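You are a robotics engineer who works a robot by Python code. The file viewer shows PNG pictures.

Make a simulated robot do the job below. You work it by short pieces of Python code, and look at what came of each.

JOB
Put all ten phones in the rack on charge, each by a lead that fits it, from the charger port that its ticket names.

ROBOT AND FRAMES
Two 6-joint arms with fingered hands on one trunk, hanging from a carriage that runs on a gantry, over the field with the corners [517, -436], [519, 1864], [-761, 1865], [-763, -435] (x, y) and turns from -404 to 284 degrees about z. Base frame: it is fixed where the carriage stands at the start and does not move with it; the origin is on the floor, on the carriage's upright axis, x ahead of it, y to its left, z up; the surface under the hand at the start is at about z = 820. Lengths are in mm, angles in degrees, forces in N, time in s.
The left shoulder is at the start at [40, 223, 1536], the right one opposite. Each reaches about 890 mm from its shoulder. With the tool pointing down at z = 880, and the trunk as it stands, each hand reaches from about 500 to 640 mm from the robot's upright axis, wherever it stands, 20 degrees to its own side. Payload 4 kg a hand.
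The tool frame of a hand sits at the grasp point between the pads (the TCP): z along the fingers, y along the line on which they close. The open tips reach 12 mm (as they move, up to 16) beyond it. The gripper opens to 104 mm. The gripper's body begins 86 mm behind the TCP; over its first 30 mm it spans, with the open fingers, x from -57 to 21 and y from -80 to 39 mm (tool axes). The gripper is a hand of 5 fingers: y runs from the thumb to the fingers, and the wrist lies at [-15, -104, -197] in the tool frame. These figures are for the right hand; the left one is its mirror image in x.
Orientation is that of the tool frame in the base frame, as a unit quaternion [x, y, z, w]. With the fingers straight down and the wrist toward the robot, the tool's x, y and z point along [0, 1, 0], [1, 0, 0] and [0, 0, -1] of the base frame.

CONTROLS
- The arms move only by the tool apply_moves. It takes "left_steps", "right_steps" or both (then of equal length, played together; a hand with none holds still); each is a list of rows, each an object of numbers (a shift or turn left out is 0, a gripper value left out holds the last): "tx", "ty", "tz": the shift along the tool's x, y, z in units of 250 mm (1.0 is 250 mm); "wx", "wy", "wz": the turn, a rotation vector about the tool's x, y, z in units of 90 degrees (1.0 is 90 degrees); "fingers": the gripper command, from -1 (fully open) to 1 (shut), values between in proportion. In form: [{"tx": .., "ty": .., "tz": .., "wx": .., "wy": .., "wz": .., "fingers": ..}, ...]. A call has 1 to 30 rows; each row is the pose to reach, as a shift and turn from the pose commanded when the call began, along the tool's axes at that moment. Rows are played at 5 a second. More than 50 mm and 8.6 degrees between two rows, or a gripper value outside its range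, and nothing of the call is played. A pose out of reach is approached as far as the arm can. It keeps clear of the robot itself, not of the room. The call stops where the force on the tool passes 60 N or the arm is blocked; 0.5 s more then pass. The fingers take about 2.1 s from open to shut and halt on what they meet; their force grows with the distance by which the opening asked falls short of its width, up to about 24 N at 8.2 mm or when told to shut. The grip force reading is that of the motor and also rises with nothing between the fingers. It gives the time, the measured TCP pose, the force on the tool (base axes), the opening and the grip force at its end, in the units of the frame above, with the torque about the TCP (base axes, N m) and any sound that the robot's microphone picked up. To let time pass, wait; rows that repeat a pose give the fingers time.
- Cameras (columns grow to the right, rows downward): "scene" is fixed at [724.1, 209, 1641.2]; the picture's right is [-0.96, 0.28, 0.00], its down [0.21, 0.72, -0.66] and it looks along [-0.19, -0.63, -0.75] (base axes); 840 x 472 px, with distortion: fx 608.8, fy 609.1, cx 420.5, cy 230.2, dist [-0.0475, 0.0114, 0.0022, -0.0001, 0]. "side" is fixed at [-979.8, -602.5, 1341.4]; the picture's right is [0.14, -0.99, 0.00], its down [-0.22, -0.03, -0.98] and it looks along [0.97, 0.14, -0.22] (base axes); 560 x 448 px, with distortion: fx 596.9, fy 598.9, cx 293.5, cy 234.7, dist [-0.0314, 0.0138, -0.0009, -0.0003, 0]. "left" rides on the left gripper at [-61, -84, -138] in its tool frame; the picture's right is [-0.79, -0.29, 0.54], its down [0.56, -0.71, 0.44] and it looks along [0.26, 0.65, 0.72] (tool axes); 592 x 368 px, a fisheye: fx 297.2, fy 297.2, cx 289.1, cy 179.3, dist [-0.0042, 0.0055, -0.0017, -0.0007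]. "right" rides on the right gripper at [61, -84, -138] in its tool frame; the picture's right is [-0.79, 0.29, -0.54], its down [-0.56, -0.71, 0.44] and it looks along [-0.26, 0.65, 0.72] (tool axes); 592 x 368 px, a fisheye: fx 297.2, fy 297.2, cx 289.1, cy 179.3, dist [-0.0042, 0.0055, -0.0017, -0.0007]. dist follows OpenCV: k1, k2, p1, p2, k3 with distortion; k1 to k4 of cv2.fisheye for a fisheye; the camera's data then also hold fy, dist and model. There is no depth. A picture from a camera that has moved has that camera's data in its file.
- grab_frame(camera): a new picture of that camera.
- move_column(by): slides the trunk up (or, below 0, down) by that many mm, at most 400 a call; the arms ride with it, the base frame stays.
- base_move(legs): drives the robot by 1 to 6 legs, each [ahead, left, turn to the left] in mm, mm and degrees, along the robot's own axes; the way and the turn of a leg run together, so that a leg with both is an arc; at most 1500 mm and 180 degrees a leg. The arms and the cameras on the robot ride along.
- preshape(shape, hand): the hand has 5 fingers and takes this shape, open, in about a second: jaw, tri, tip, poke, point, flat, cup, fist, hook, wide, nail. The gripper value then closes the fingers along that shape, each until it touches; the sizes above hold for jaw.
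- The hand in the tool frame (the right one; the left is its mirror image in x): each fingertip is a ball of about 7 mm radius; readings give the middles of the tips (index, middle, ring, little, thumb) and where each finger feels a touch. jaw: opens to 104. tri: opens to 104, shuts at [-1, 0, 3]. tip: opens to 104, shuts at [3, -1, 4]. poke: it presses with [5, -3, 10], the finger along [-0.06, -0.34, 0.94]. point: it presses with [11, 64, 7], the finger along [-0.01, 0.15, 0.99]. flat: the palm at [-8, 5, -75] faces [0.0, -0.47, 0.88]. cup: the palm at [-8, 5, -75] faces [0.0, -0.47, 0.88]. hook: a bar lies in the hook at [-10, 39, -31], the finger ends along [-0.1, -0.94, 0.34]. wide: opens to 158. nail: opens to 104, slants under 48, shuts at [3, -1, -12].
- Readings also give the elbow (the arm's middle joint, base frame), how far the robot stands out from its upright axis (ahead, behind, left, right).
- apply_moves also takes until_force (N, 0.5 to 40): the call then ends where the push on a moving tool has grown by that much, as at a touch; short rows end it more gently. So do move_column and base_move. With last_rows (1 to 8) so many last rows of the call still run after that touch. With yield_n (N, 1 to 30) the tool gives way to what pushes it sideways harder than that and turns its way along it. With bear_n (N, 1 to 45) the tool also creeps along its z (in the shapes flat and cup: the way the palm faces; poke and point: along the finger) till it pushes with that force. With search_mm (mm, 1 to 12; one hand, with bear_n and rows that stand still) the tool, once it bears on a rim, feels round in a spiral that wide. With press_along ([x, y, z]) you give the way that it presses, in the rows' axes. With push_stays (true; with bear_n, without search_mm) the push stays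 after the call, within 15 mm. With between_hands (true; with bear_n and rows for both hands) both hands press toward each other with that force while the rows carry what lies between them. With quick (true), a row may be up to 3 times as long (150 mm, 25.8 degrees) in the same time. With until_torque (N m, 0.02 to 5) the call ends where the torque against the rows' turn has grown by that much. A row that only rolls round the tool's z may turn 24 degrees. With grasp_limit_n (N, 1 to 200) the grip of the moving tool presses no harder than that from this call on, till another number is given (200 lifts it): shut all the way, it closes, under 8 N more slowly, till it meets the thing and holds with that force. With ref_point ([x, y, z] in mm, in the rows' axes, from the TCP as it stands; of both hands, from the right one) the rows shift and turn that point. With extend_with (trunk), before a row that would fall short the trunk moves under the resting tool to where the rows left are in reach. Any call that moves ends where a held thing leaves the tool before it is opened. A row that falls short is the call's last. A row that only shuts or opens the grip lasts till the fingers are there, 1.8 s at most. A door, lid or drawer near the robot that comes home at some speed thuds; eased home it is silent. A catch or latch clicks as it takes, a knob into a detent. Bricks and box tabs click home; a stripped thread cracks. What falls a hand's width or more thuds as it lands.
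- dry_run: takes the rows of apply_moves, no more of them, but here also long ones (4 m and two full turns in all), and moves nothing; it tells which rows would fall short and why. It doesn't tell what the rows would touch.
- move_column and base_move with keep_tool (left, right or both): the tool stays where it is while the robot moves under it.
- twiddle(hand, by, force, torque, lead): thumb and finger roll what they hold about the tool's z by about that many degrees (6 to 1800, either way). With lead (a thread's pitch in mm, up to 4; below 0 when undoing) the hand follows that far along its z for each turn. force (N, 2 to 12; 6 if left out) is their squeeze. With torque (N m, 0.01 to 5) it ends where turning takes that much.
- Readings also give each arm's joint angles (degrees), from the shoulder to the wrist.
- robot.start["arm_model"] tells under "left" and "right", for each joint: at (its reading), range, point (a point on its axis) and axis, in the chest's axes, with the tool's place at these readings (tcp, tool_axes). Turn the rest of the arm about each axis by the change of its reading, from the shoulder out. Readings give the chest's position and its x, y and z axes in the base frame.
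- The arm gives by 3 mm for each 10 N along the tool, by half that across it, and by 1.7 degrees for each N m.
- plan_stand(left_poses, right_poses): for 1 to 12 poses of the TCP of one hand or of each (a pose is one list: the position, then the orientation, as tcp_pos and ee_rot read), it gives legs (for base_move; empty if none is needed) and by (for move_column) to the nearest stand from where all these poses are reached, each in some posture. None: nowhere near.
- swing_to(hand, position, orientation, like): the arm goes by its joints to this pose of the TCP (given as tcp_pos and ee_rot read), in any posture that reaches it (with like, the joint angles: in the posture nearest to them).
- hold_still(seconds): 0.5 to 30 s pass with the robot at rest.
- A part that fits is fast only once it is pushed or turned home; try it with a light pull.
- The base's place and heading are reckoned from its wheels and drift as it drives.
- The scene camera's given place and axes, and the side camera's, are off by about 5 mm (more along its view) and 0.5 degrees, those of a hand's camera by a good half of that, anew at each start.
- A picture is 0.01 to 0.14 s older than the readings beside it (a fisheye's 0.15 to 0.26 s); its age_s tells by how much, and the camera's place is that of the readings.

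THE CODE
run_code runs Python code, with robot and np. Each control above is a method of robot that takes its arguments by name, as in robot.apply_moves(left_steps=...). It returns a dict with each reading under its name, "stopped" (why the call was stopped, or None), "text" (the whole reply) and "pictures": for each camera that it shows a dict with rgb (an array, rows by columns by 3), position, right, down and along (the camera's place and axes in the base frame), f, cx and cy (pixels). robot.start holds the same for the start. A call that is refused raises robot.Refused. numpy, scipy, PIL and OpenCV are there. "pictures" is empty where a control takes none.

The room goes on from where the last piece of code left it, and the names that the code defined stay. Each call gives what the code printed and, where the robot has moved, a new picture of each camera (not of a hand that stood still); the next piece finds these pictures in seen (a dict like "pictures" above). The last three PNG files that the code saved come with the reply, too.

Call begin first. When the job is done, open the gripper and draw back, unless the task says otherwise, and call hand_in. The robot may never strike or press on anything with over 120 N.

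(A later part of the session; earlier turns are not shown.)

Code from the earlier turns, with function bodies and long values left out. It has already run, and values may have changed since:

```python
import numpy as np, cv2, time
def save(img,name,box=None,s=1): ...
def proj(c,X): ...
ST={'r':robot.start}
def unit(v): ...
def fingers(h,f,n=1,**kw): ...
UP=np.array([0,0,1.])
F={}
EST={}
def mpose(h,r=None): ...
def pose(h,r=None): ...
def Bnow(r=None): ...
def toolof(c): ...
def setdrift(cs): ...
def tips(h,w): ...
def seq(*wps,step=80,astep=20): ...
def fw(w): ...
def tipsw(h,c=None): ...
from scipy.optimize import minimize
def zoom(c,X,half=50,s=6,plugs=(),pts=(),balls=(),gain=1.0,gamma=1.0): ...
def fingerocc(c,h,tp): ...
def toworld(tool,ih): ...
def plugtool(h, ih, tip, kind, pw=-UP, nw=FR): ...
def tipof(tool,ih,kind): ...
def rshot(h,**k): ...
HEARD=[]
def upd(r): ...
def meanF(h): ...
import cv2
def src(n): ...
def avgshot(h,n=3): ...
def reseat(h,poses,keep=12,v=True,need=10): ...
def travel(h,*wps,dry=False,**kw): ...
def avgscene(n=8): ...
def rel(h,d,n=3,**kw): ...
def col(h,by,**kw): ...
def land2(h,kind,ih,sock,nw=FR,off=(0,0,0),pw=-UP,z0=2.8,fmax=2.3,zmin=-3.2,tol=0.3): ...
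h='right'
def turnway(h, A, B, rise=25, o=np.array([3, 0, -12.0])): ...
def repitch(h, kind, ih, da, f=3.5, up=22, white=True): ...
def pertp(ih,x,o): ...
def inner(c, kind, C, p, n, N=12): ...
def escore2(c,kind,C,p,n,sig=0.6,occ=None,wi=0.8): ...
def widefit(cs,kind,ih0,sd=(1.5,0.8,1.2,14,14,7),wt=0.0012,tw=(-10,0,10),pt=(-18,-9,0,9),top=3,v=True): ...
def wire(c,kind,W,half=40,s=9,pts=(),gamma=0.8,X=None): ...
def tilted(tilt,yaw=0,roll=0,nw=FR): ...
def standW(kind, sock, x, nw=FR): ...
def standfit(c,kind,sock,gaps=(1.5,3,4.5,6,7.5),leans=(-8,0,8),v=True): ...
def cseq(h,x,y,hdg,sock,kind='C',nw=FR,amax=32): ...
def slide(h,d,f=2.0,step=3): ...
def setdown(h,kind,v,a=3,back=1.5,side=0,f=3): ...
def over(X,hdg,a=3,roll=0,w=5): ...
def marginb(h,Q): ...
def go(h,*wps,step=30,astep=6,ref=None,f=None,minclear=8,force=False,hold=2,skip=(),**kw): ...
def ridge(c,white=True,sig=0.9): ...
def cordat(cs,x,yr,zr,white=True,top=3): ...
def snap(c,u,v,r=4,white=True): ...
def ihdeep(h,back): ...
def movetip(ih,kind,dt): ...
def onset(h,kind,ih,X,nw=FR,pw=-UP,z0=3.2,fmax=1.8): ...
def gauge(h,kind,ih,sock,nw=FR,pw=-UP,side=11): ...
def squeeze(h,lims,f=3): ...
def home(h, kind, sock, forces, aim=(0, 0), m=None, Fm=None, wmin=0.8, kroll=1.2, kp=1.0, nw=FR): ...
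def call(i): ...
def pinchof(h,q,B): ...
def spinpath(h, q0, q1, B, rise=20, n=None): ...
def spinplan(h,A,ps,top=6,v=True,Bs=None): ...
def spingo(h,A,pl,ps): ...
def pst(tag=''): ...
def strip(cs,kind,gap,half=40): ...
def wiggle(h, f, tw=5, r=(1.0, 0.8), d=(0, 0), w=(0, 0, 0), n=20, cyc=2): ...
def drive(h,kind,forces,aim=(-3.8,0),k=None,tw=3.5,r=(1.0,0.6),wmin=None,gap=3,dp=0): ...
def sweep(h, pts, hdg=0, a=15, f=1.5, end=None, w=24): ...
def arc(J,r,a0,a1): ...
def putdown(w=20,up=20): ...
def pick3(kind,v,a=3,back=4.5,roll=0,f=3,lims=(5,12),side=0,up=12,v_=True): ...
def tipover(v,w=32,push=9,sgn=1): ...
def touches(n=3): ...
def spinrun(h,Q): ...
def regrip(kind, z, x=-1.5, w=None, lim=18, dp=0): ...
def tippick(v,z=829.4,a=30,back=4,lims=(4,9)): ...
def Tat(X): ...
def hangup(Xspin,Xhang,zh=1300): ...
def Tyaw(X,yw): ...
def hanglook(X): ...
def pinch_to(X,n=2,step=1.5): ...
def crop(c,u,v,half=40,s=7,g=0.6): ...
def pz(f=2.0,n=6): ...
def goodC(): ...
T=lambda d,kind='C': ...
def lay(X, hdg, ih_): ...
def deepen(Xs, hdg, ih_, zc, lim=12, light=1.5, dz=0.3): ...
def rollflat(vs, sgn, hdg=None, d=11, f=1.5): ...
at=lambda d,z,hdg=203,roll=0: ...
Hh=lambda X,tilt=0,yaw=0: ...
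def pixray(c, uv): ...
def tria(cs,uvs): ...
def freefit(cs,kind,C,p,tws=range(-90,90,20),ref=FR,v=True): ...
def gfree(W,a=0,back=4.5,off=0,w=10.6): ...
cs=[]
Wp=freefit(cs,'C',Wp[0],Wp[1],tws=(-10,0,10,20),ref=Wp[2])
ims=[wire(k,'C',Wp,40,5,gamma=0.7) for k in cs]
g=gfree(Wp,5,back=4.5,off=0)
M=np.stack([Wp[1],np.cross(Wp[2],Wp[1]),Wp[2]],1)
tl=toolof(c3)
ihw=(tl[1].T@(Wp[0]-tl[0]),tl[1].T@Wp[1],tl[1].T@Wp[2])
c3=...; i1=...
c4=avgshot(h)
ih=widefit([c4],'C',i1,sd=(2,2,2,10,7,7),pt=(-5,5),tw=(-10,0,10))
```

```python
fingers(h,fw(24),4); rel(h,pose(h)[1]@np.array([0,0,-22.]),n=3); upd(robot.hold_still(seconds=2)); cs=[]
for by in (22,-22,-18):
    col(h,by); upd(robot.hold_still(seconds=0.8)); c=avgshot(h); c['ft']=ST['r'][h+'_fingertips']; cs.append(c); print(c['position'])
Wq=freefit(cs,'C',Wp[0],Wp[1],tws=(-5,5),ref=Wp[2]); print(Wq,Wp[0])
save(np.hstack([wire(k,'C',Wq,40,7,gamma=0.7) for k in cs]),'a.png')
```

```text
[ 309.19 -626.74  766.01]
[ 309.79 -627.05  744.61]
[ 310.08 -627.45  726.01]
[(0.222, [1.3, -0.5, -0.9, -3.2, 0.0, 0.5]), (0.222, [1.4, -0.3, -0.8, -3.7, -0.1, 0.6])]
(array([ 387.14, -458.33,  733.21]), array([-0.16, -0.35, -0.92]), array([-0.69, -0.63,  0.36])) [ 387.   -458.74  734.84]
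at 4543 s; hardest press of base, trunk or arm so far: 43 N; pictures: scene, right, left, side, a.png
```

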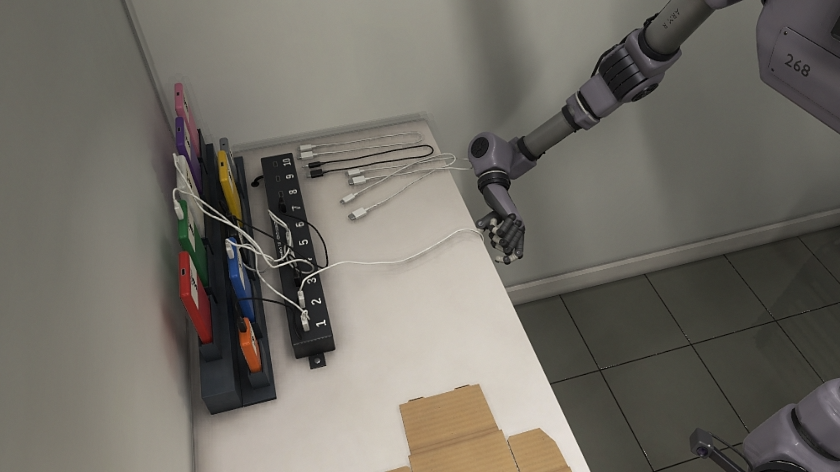

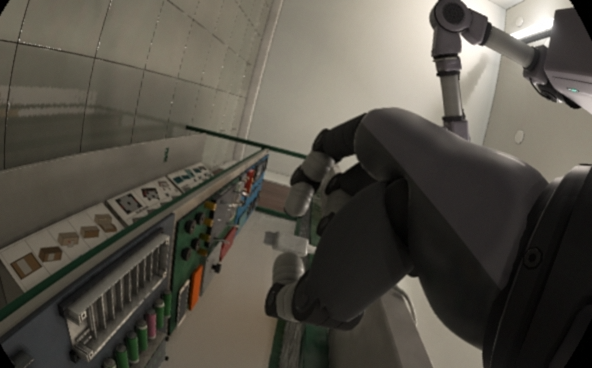

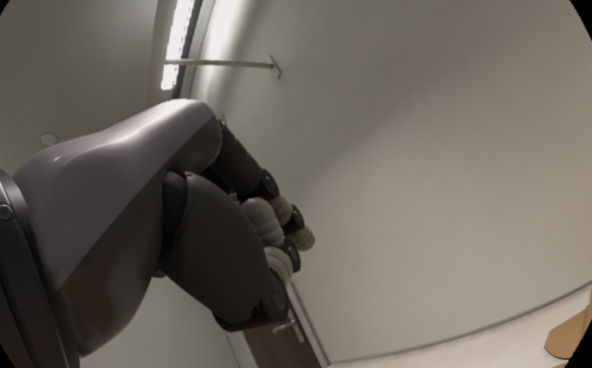

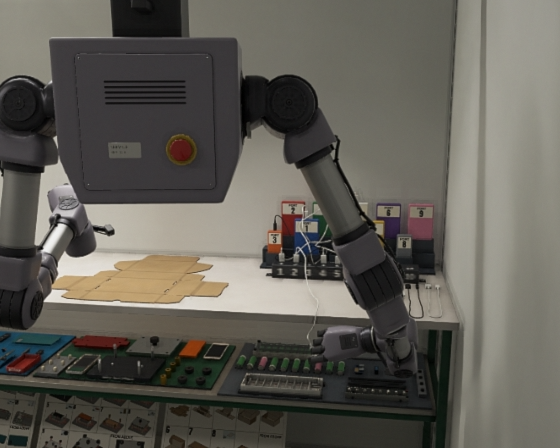

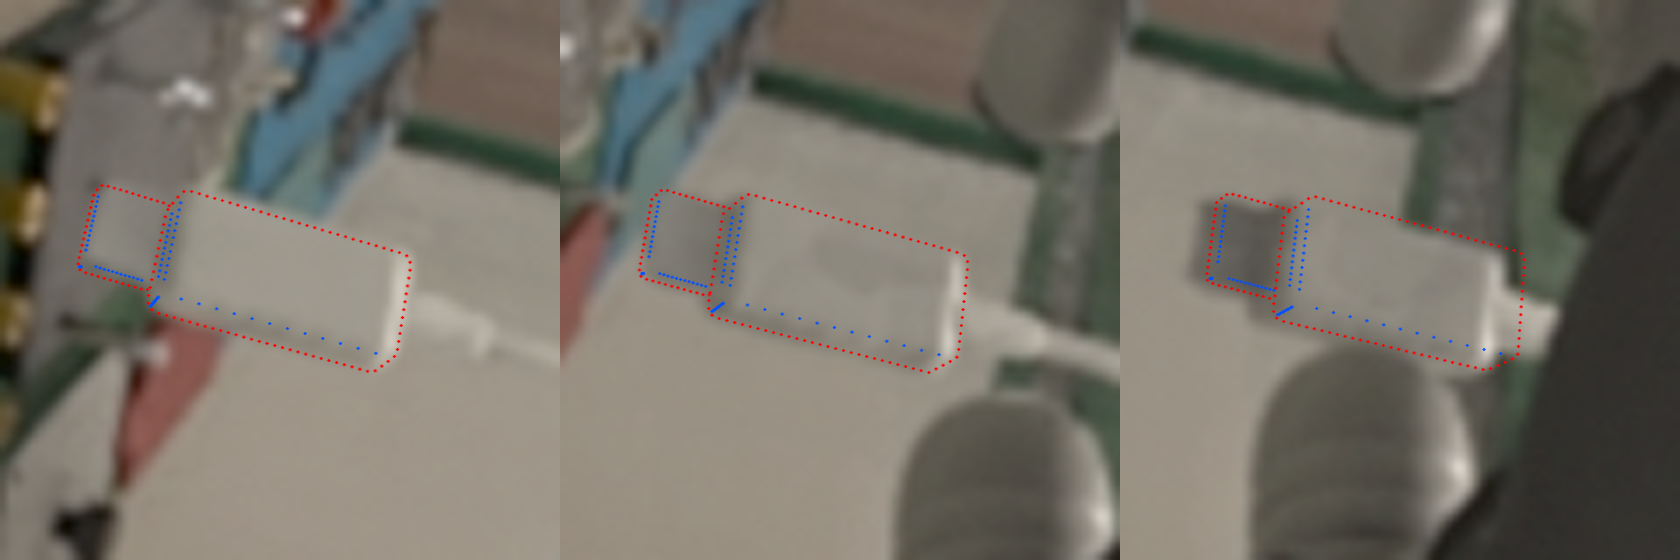

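```python
def sight(c,kind,W,rng=3.5):
    d=unit(W[0]-c['position']); e1=unit(np.cross(d,UP)); e2=np.cross(d,e1); occ=fingerocc(c,c['hand'],c['ft'])
    f=lambda x,sig:-escore2(c,kind,W[0]+x[0]*e1+x[1]*e2,W[1],W[2],sig,occ)
    x=min([np.array([a,b]) for a in np.arange(-rng,rng+.1,0.5) for b in np.arange(-rng,rng+.1,0.5)],key=lambda x:f(x,0.8)); s_=minimize(f,x,args=(0.6,),method='Nelder-Mead',options=dict(initial_simplex=np.vstack([x,x+0.3*np.eye(2)]),xatol=0.02))
    X=W[0]+s_.x[0]*e1+s_.x[1]*e2; return proj(c,X),-s_.fun,s_.x
uv=[sight(c,'C',Wq) for c in cs]; print([(np.round(a,1).tolist(),round(b,3),np.round(x,1).tolist()) for a,b,x in uv])
print('as read',tria(cs,[u_[0] for u_ in uv]))
zs=np.array([22,0,-18.]); P0=np.mean([c['position']-z*UP for c,z in zip(cs,zs)],0); cs2=[dict(c,position=P0+z*UP,right=cs[1]['right'],down=cs[1]['down'],along=cs[1]['along']) for c,z in zip(cs,zs)]
print('commanded',tria(cs2,[u_[0] for u_ in uv])); print([np.round(c['along'],4).tolist() for c in cs]); print(src('col')); print(src('avgshot'))
```

```text
[([232.3, 227.5], np.float64(0.278), [-0.4, -0.3]), ([264.4, 236.5], np.float64(0.213), [0.2, 0.1]), ([291.1, 243.6], np.float64(0.27), [0.6, 1.5])]
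as read (array([ 391.  , -450.19,  732.16]), [[0.1, 0.8], [-0.6, -0.2], [0.5, -0.6]])
commanded (array([ 390.92, -450.31,  732.18]), [[0.0, -0.1], [0.0, 0.0], [-0.0, 0.1]])
[[0.2212, 0.9747, -0.0315], [0.2211, 0.9747, -0.0315], [0.2214, 0.9747, -0.032]]
#196 def col(h,by,**kw):
    r=upd(robot.move_column(by=float(by),**kw)); EST[h]=None; return r

#117 def avgshot(h,n=3):
    ims=[rshot(h)]+[shot(h,wait=0,reg=False) for i in range(n-1)]; c=ims[0]; c['rgb']=np.mean([i['rgb'].astype(float) for i in ims],0).astype(np.uint8); return c
at 4543 s; hardest press of base, trunk or arm so far: 43 N; pictures: none, as the robot has not moved
```

```python
Xp,_=tria(cs2,[u_[0] for u_ in uv]); Wq=(Xp,Wq[1],Wq[2]); tl=toolof(cs2[2]); C_=tl[1].T@(Xp-tl[0]); print('plug in tool',C_)
col(h,18); tl=toolof(cs2[1]); C_=tl[1].T@(Xp-tl[0]); goal=np.array([7.7,-2.2,-13.0]); d=C_-goal; print(d)
rel(h,tl[1]@d,n=6); upd(robot.hold_still(seconds=1.0)); c3=avgshot(h); c3['ft']=ST['r'][h+'_fingertips']; tl3=toolof(c3); Cn=tl3[1].T@(Xp-tl3[0]); print('now',Cn)
u3=sight(c3,'C',Wq); print(u3)
save(wire(c3,'C',Wq,45,8,gamma=0.7),'a.png')
```

```text
plug in tool [-10.88   8.9   15.04]
[-2.41  9.76 35.82]
now [  9.13  -0.74 -13.03]
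(array([281.58, 227.18]), np.float64(0.2549907670436164), array([1.03, 1.72]))
at 4548 s; hardest press of base, trunk or arm so far: 43 N; pictures: scene, right, left, side, a.png
```

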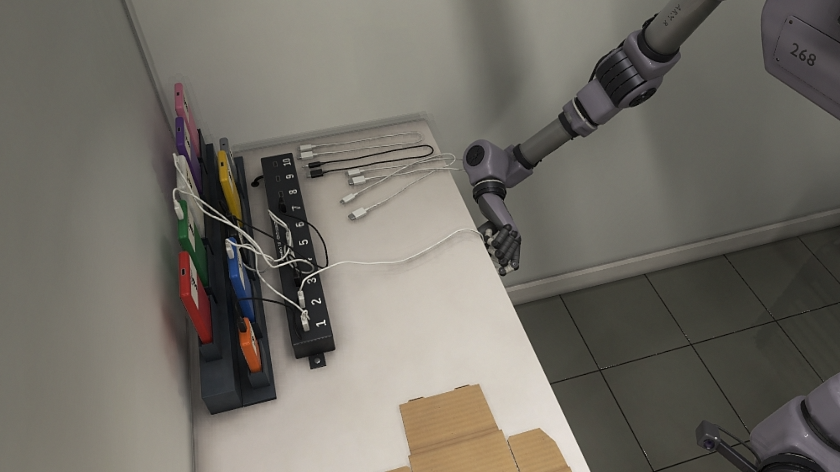

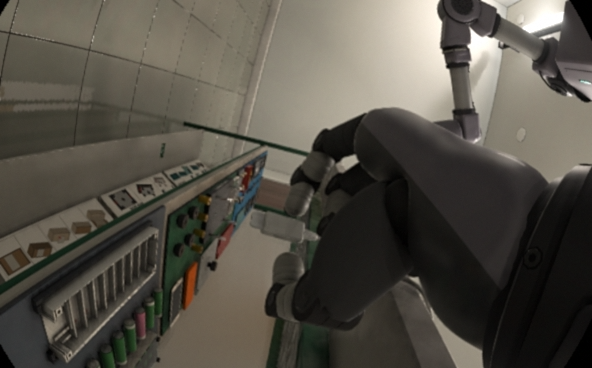

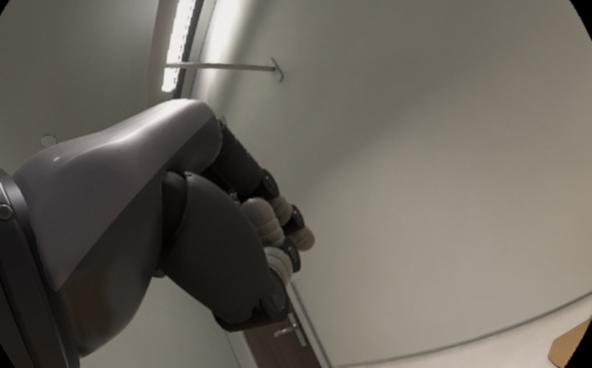

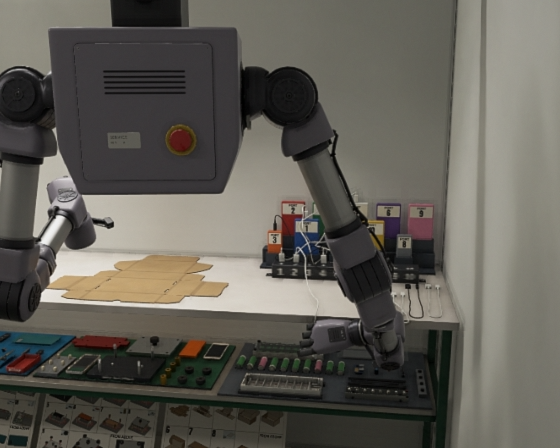

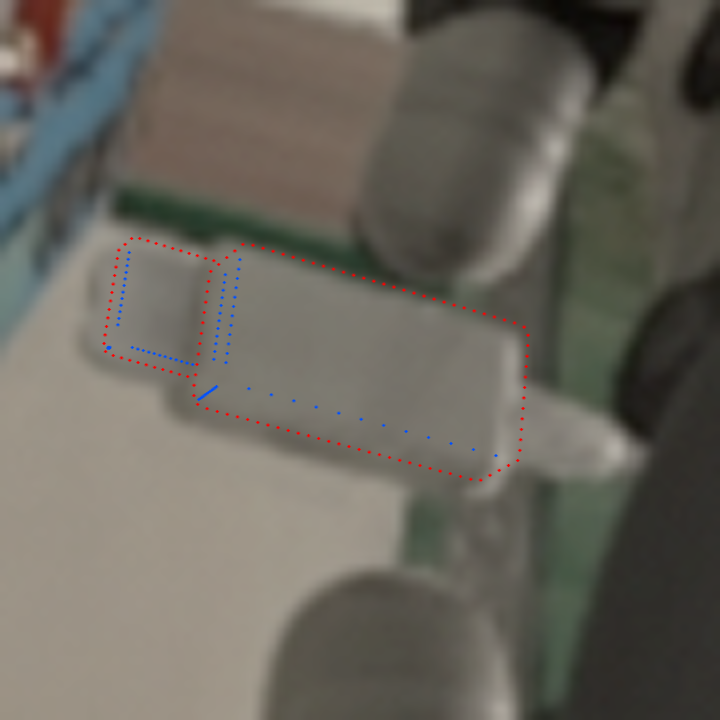

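```python
def tryclose(lims=(3,8)):
    for l_ in lims: upd(robot.apply_moves(**{h+'_steps':[{'fingers':1.0}]*6},grasp_limit_n=l_)); EST[h]=None
    c4=avgshot(h); t=touches(); print(*t); return c4,t
rel(h,pose(h)[1]@np.array([1.0,0.5,-3.2]),n=2); upd(robot.hold_still(seconds=1.0)); fingers(h,fw(15),3); c3=avgshot(h)
c4,t=tryclose()
save(np.hstack([crop(k,285,232,40,9,0.7) for k in (c3,c4)]),'a.png')
```

```text
[  4.7   3.9 -12.2] [  0.6  -8.1 -13.8] 3.5 [[6.6, 7.1, -11.4], [0.3, -10.0, -13.7]]
at 4557 s; hardest press of base, trunk or arm so far: 43 N; pictures: scene, right, side, a.png
```

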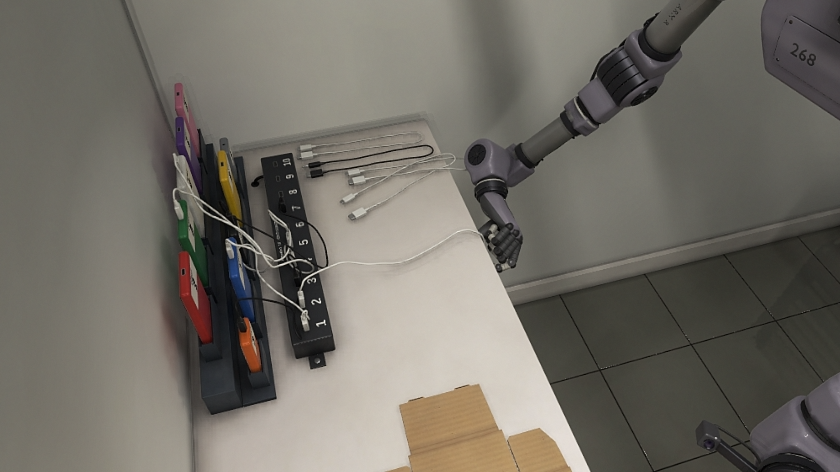

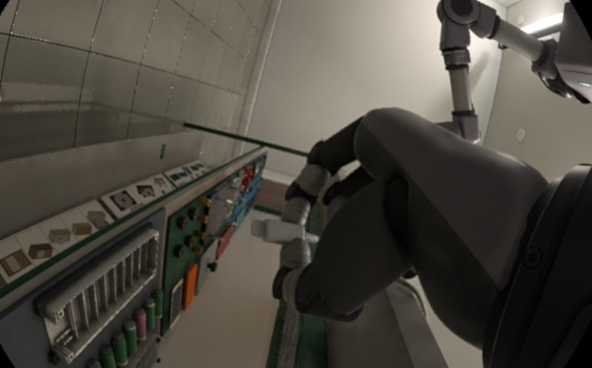

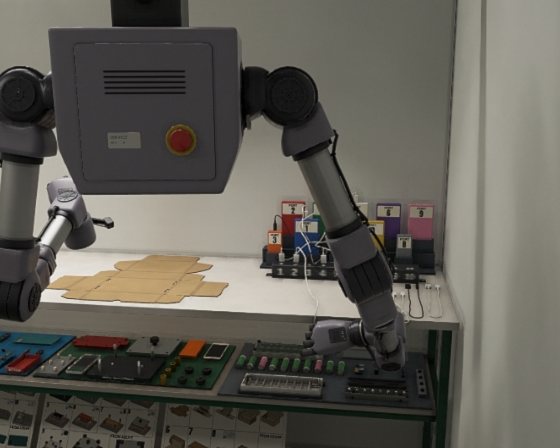

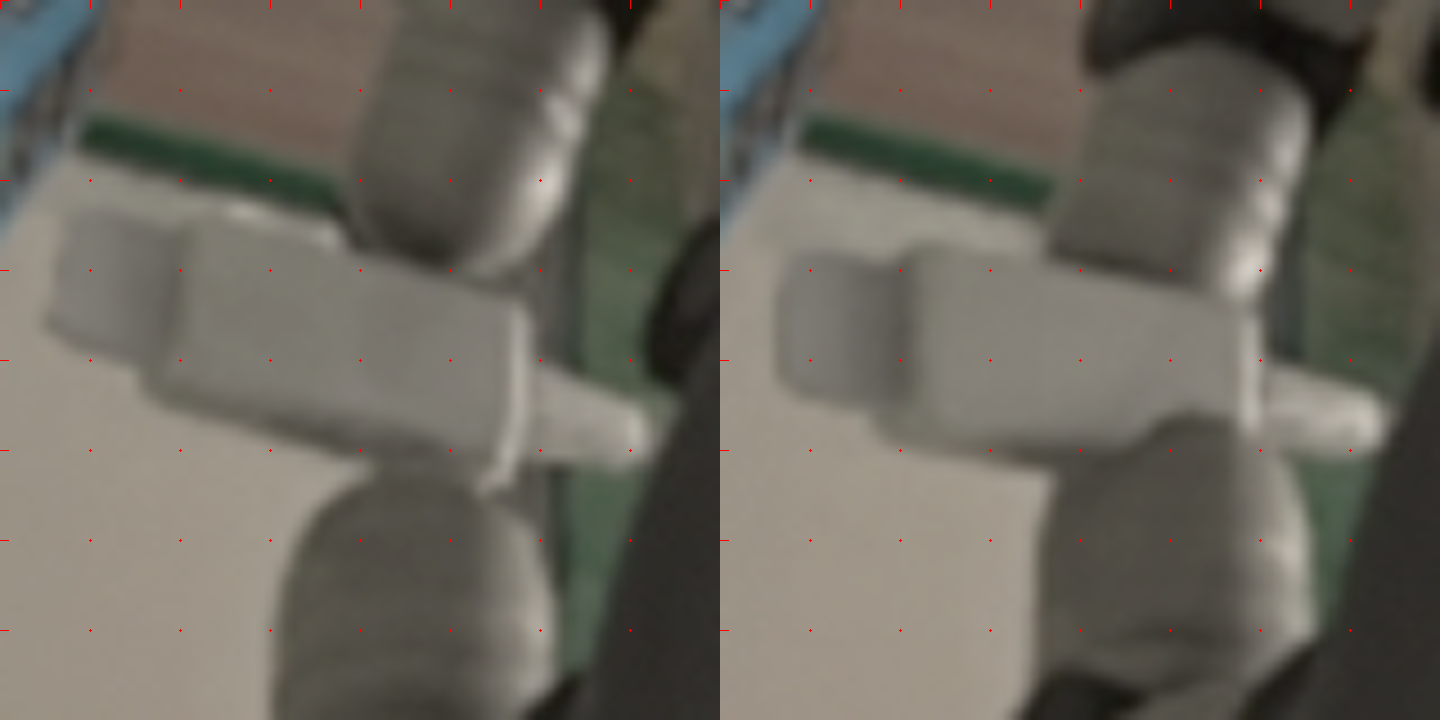

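```python
IH2=(np.array([8.5,-3.5,-14.0]),unit([0.94,-0.33,0.05]),unit([0.05,0,-1.0]))
ia=widefit([c4],'C',IH2,sd=(2,1,1.0,12,7,7),pt=(-6,0,6),tw=(-15,0,15)); print(ia)
upd(robot.apply_moves(**{h+'_steps':[{'fingers':1.0}]*8},grasp_limit_n=15)); upd(robot.hold_still(seconds=5)); c5=avgshot(h); print(*touches(),ST['r'][h+'_grip_force'])
ih=widefit([c5],'C',IH2,sd=(2,1,1.0,12,7,7),pt=(-6,0,6),tw=(-15,0,15)); print(ih)
save(np.hstack([wire(c4,'C',toworld(toolof(c4),ia),40,9,gamma=0.7),wire(c5,'C',toworld(toolof(c5),ih),40,9,gamma=0.7)]),'a.png')
```

```text
wide [(0.197, [0.7, -0.5, 0.4, -12.6, 7.7, 6.1]), (0.188, [1.8, 1.2, -0.0, -6.5, -3.3, 4.6]), (0.187, [2.1, 1.4, 0.5, -4.0, -3.3, 5.0])]
(array([  9.08,  -3.67, -13.64]), array([ 0.89, -0.41,  0.19]), array([ 0.09, -0.25, -0.96]))
[  5.1   3.5 -11.8] [  0.7  -8.  -13.9] 3.3 [[6.2, 6.5, -12.0], [-0.1, -9.2, -14.0]] 15.4
 wide [(0.2, [2.0, 1.3, 0.1, -0.9, -0.6, 3.9]), (0.199, [1.8, 1.1, -0.3, -1.1, -0.2, 4.0]), (0.198, [1.2, 1.2, 0.7, -9.3, 3.3, 2.9])]
(array([  9.87,  -5.71, -14.07]), array([ 0.92, -0.39,  0.04]), array([ 0.04, -0.01, -1.  ]))
at 4566 s; hardest press of base, trunk or arm so far: 43 N; pictures: scene, side, a.png
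```

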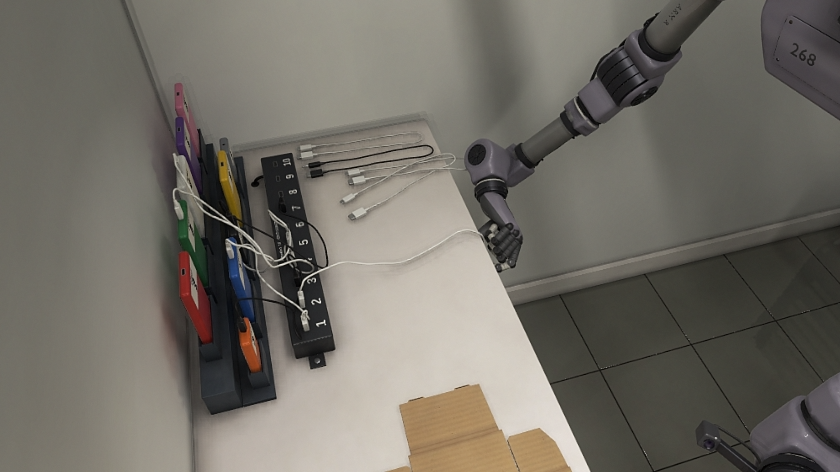

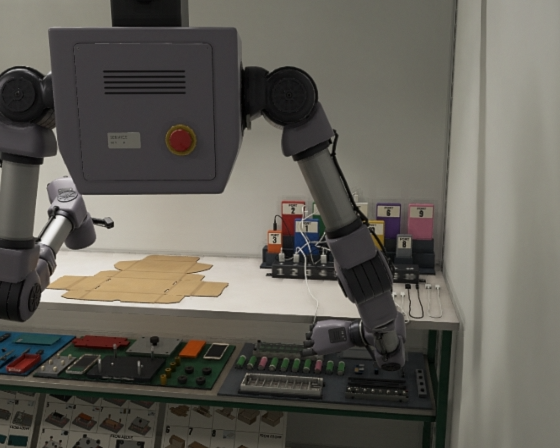

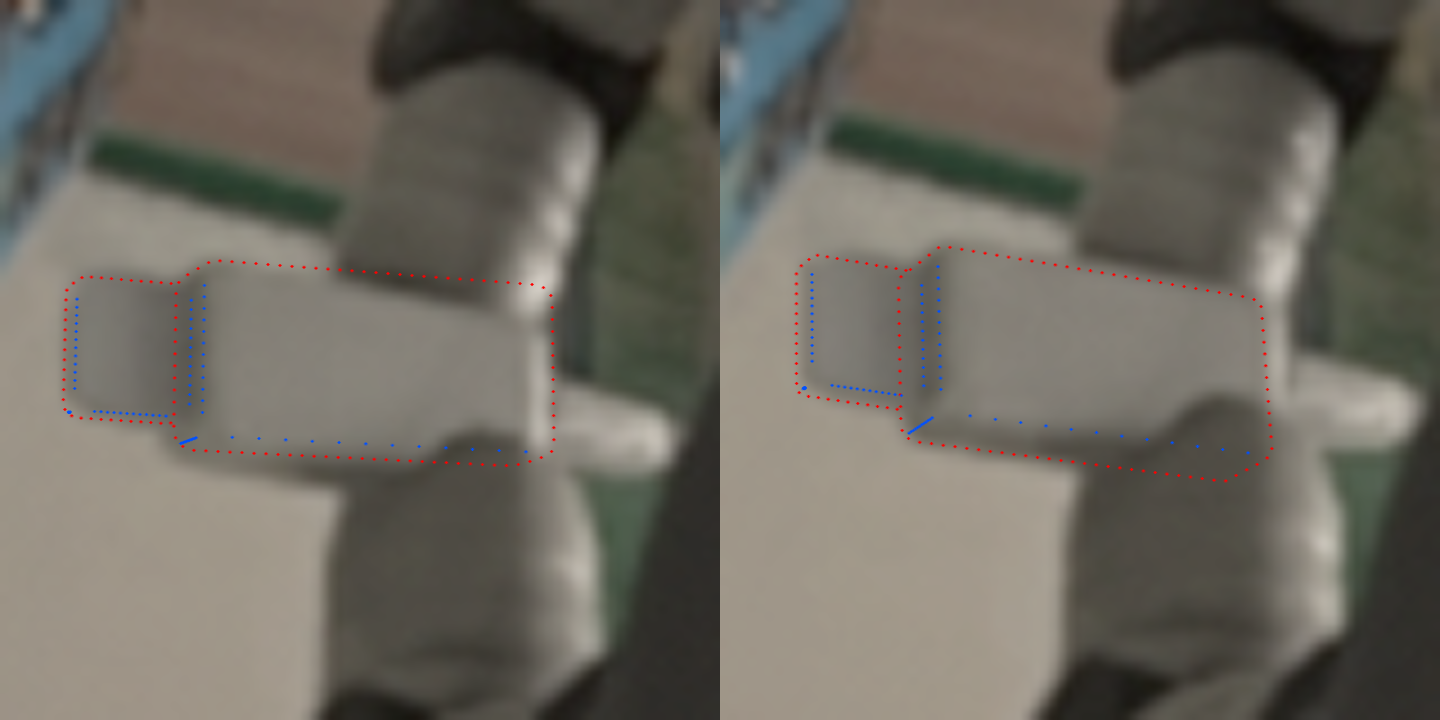

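```python
sock=F['s_red']['X']; pw,nw=tilted(4); T=lambda d,kind='C':plugtool(h,ih,sock+np.array(d,float),kind,pw,nw); TT=lambda X,tilt=4,yaw=0:plugtool(h,ih,np.array(X,float),'C',*tilted(tilt,yaw))
fingers(h,1.0,2,grasp_limit_n=11); p_,R_=pose(h)
travel(h,(p_+[-35,-5,15],R_),TT((345,-440,830),15,15),TT((400,-400,930),10,5),TT((540,-340,1030),5,0),T([-220,20,70]),step=20,minclear=-2)
ps=seq(T([-220,20,70]),T([-70,0,70]),T([-12,0,40]),T([0,0,0]),T([0,0,-8]),T([-50,0,25])); reseat(h,ps,keep=22,need=18); EST[h]=None
c1=rshot(h,wide=True); print(c1['n'],Bnow())
if c1['n']>=5: setdrift([c1])
go(h,T([-110,0,70]),T([-55,0,65]),T([-12,0,40]),step=15,astep=5); c2=avgshot(h); s1=avgscene(); print(c2['n'],*touches())
ih2=widefit([c2],'C',ih,sd=(2,1,1.0,7,7,6),pt=(-8,0,8),tw=(-8,0,8)); print(ih2)
save(np.hstack([wire(c2,'C',toworld(toolof(c2),ih2),40,8),cv2.resize(s1['rgb'][140:340,150:350],(640,640),interpolation=cv2.INTER_CUBIC)]),'a.png')
```

```text
stand None poses 14 score 18 [ 11  10  93 -89  24  37]
reseat 29 [ 100. -120. 1390.   10.] way 15 [-12  23 105 -48  20   4] [ 20  17  61 -46  37  -5]
15 [ 102.51 -118.03 1394.1     9.94]
drift yaw -0.57 at work [-2.86  0.47  0.  ]
4 [  5.    2.8 -11.6] [ -0.8  -6.7 -13.9] 2.6 [[5.9, 5.8, -12.5], [-2.9, -8.9, -13.9]]
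 wide [(0.23, [-2.0, 1.1, 0.7, 2.6, 4.9, 2.1]), (0.228, [-1.5, 0.5, 0.9, 0.9, 2.6, 5.1]), (0.223, [0.2, 1.0, -0.2, -1.4, -6.6, 6.0])]
(array([  7.43,  -6.27, -14.04]), array([ 0.9 , -0.43,  0.12]), array([ 0.13, -0.  , -0.99]))
at 4588 s; hardest press of base, trunk or arm so far: 43 N; pictures: scene, right, left, side, a.png
```

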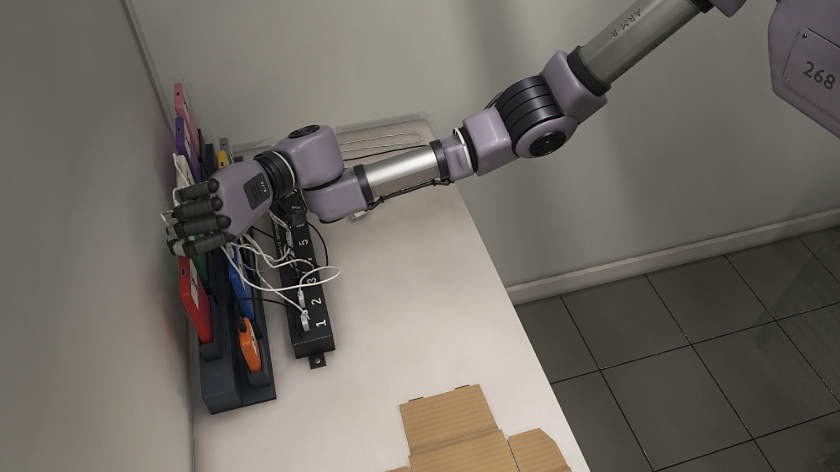

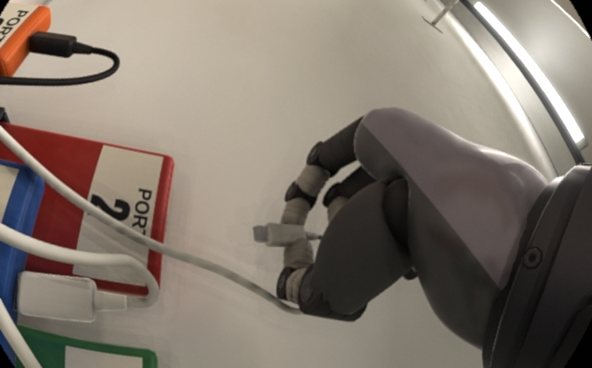

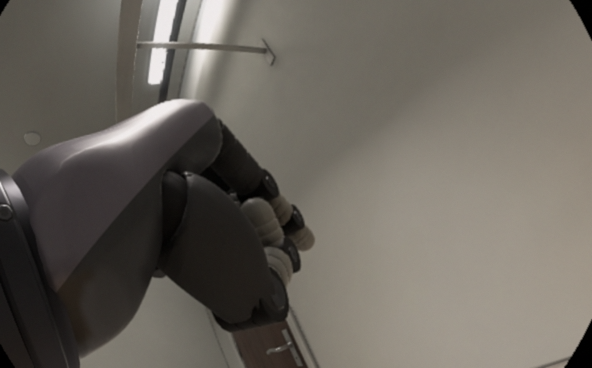

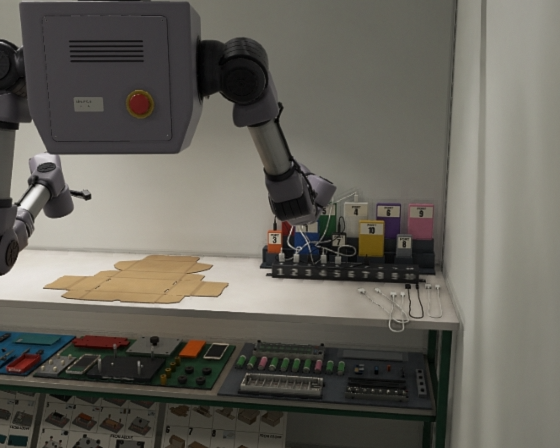

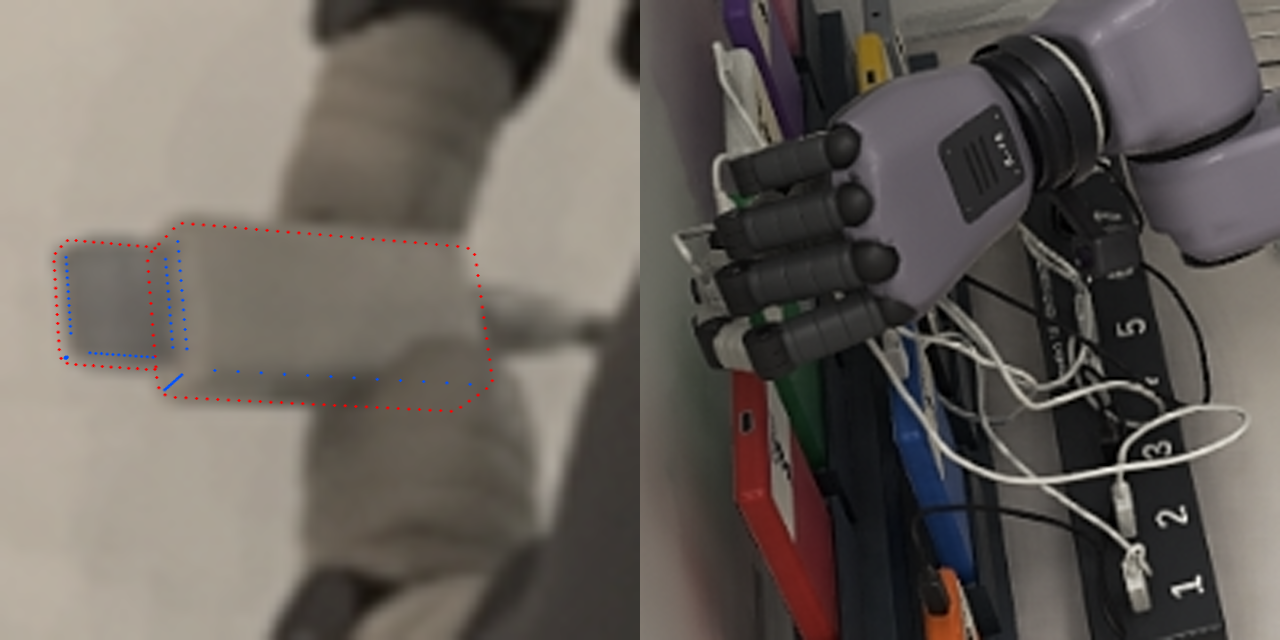

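```python
ih=ih2; pw,nw=tilted(2); go(h,T([-5,11,12]),step=8,minclear=-6); c0=rshot(h); print(c0['n'],meanF(h))
ih=gauge(h,'C',ih,sock,nw,pw); print(ih)
c_,e,d,tot=land2(h,'C',ih,sock,nw,off=(0,-0.3,0),pw=pw); cs=[pst('landed')]; n0=len(HEARD); k=cs[-1]
save(np.hstack([wire(c0,'C',toworld(toolof(c0),ih2),40,8,[sock]),wire(k,'C',toworld(toolof(k),ih),40,8,[sock])]),'a.png')
```

```text
4 [-0.07 -0.12  0.03]
 onset [(2.0, -0.03), (2.04, 0.04), (1.04, 0.17), (0.08, 0.43), (-1.09, 1.03), (-1.48, 2.06)] -> -0.64
 tip is really off by [1.93 0.79 0.64] ray [0.89 0.36 0.29]
(array([  6.87,  -5.8 , -13.61]), array([ 0.9, -0.4,  0.2]), array([ 0.2 , -0.04, -0.98]))
 land [ 0.  -0.3] 1 [([0.2, -0.6, 0.5], [0.2, -0.5, -0.2]), ([0.4, -0.5, -0.4], [0.5, -0.4, 0.8]), ([0.6, -0.8, -1.3], [0.8, -0.4, 2.3]), ([0.5, -0.4, -1.7], [1.4, -0.0, 3.7])] d -0.9
landed pinch [ 2.9  1.5 22.9] F [0.9 0.4 3.7] yaw -0.4 roll -7.9 pitch 13 w 2.2 n 8
at 4613 s; hardest press of base, trunk or arm so far: 43 N; pictures: scene, right, left, side, a.png
```

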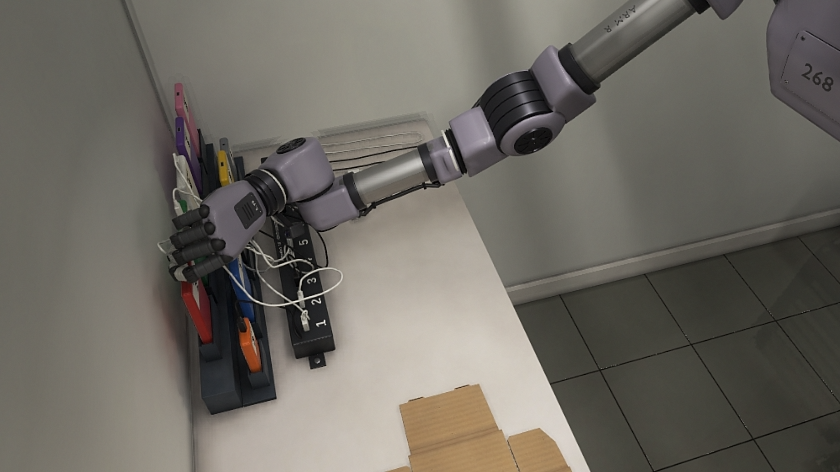

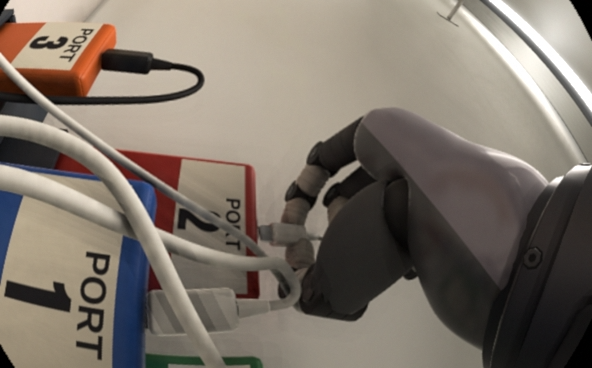

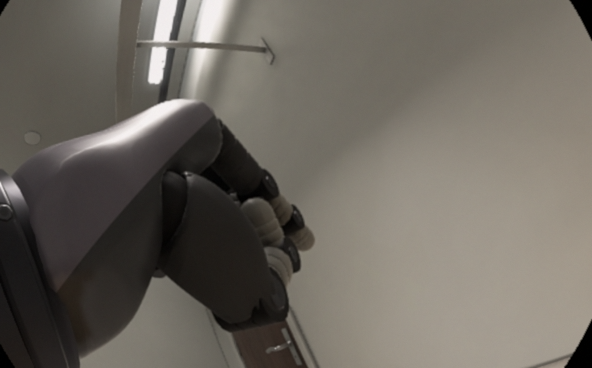

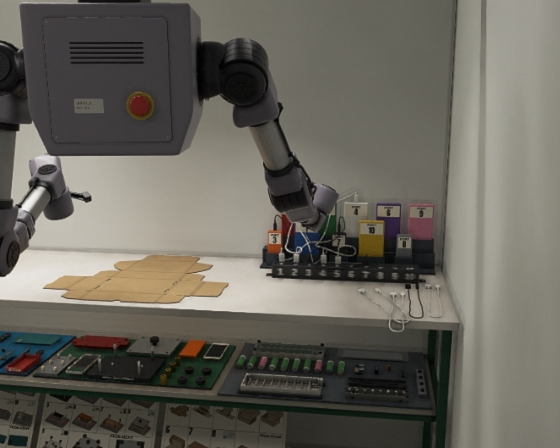

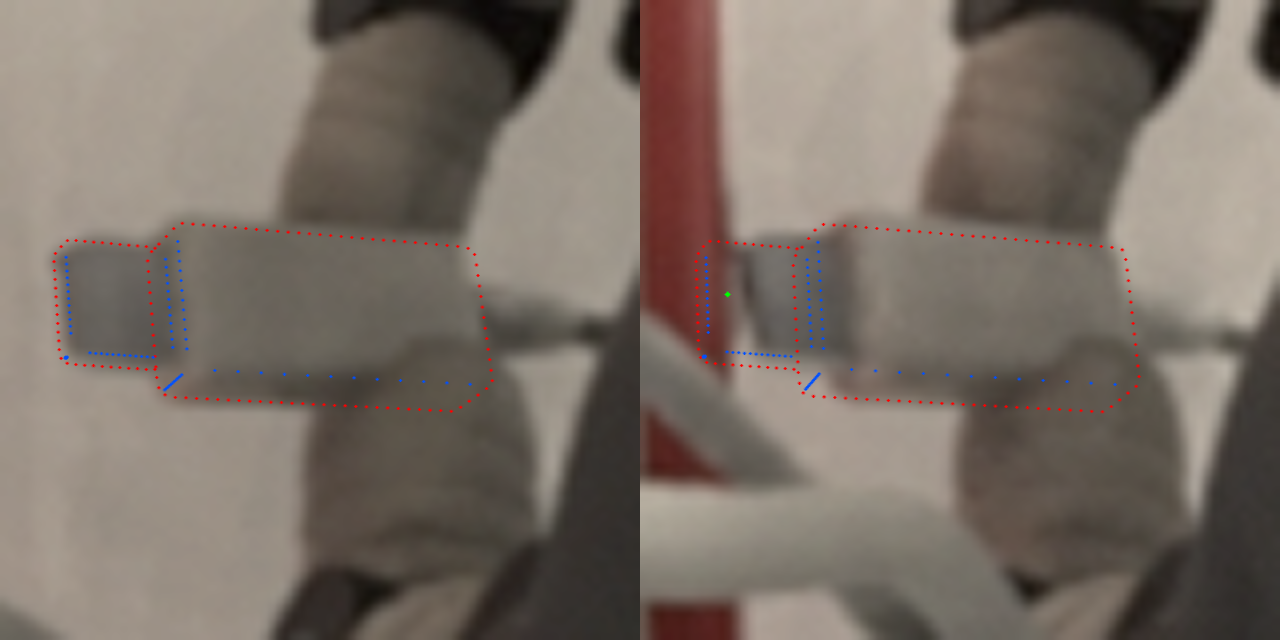

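```python
col(h,6); c2=avgshot(h,4); print(c2['n'],*touches(2))
ih3=widefit([c2],'C',ih2,sd=(1.5,1,1.0,9,25,7),pt=(-35,-25,-15,-5),tw=(-8,0,8)); print(ih3); W=toworld(toolof(c2),ih3); print(np.round(tipof(toolof(c2),ih3,'C')-sock,1),np.round(W[1],2),np.round(W[2],2))
s1=avgscene(); save(np.hstack([wire(c2,'C',W,36,11,[sock]),zoom(c2,W[0],36,11,gamma=1.2,gain=1.4)]),'a.png')
```

```text
7 [  4.9   3.2 -12.4] [ -1.2  -7.2 -14.2] 2.3 [[5.9, 5.8, -12.5], [-2.9, -8.9, -13.9]]
 wide [(0.225, [0.3, 0.3, 0.3, -2.2, -2.3, 1.0]), (0.224, [-0.1, -0.1, 0.4, 0.2, 0.9, 1.0]), (0.215, [1.6, -0.2, -0.1, -3.5, -10.4, 5.2]), (0.213, [0.8, 0.6, -0.4, -12.3, -8.9, 1.3])]
(array([  7.61,  -6.75, -14.59]), array([ 0.89, -0.44,  0.08]), array([ 0.08, -0.02, -1.  ]))
[-3.8 -2.4  3. ] [-0.15 -0.05 -0.99] [-0.99 -0.03  0.15]
at 4616 s; hardest press of base, trunk or arm so far: 43 N; pictures: scene, right, left, side, a.png
```

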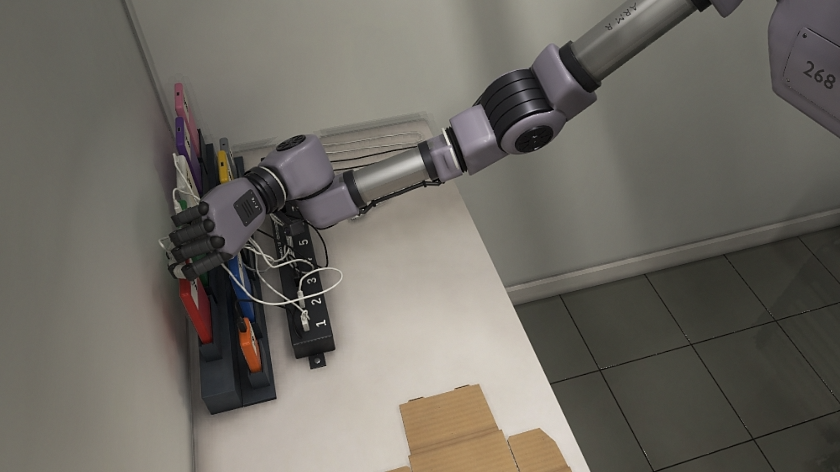

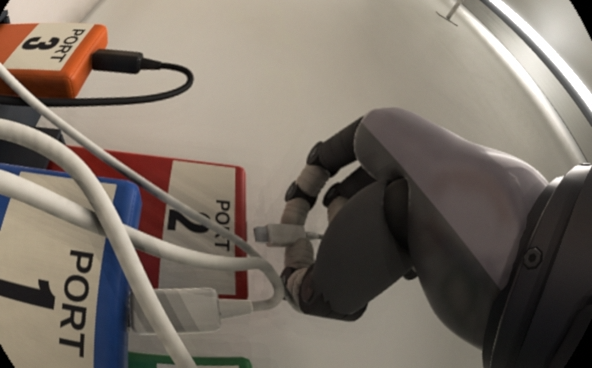

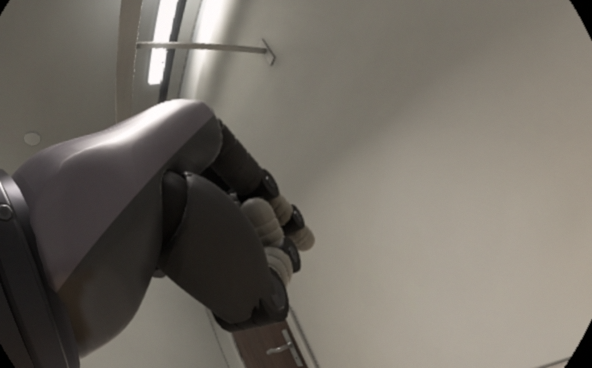

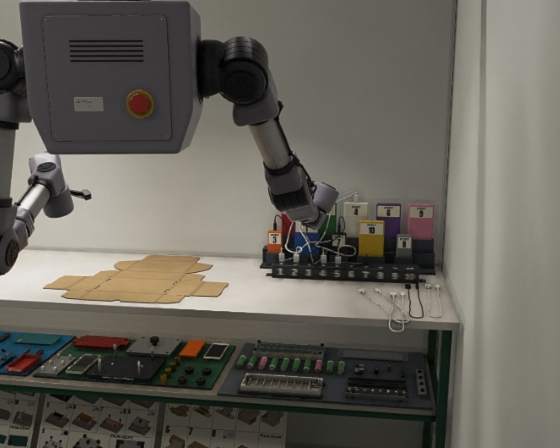

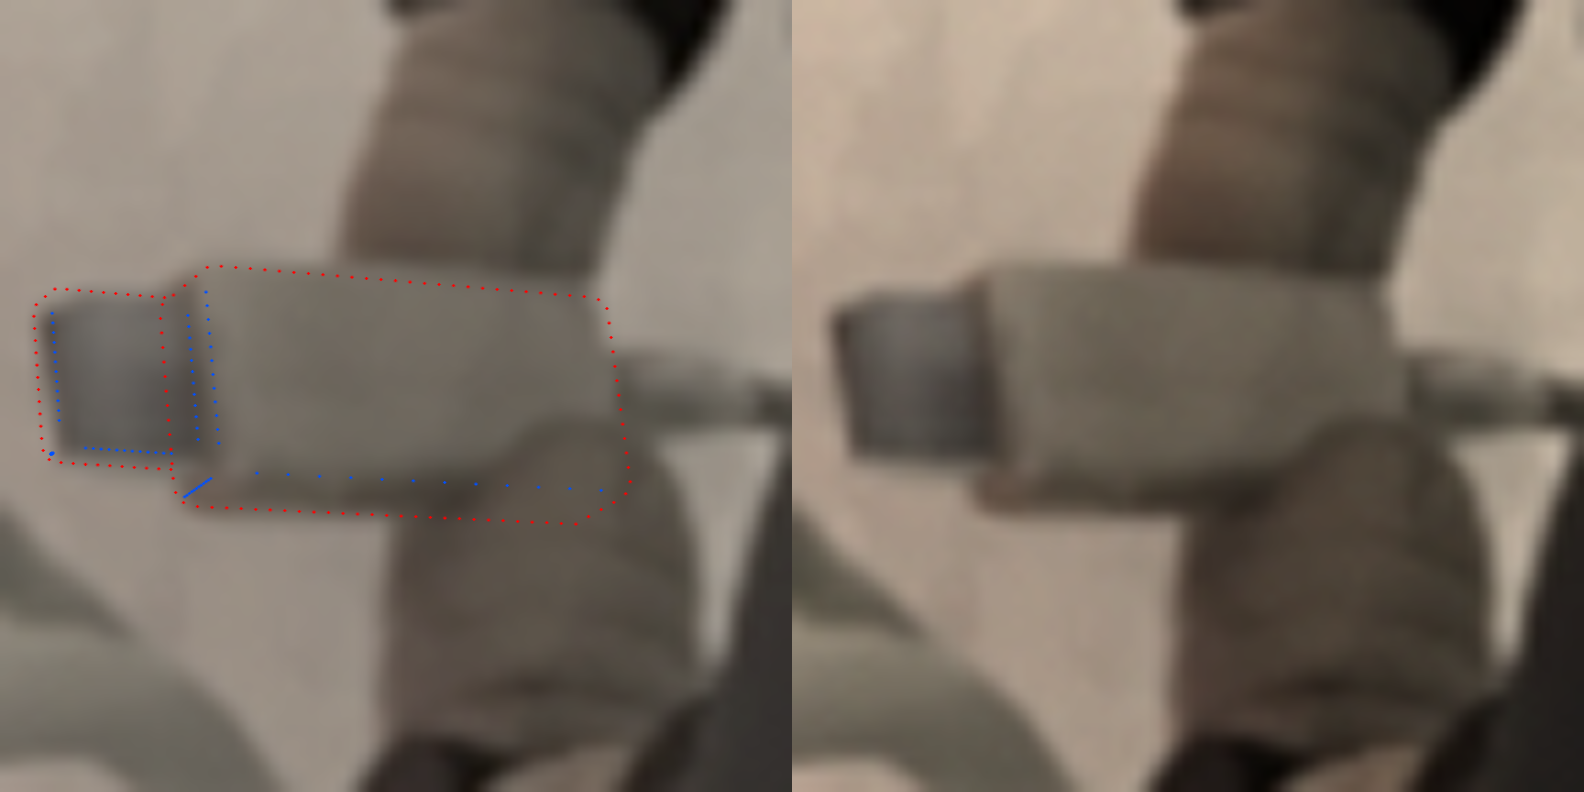

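```python
ih=ih3; pw,nw=tilted(0); go(h,T([-2,5,7]),step=4,astep=3,minclear=-10); c0=avgshot(h); print(c0['n'],meanF(h))
ih4=widefit([c0],'C',ih,sd=(1.5,1,1.0,7,9,7),pt=(-10,0),tw=(-8,0,8)); print(ih4)
z,cg=onset(h,'C',ih,sock+[0,11,0],nw,pw,z0=2.6,fmax=1.3)
t=tipof(toolof(cg),ih,'C'); r_=unit(t-cg['position']); print(r_, -z/r_[2]*r_)
save(np.hstack([wire(c0,'C',toworld(toolof(c0),ih4),36,11,[sock]),wire(cg,'C',toworld(toolof(cg),ih),36,11,[sock,sock+[0,11,0],sock+[-4.5,11,0]])]),'a.png')
```

```text
4 [-0.07  0.32 -0.37]
 wide [(0.233, [-0.0, 0.0, 0.0, 0.0, 0.0, 0.0]), (0.224, [0.6, 0.4, 0.1, -10.0, -4.1, 0.7])]
(array([  7.61,  -6.75, -14.59]), array([ 0.89, -0.44,  0.08]), array([ 0.08, -0.02, -1.  ]))
 onset [(-0.3, -0.15), (-0.8, 0.03), (-0.97, 0.65), (-1.48, 2.15)] -> -0.64
[0.87 0.33 0.37] [1.51 0.57 0.64]
at 4629 s; hardest press of base, trunk or arm so far: 43 N; pictures: scene, right, side, a.png
```

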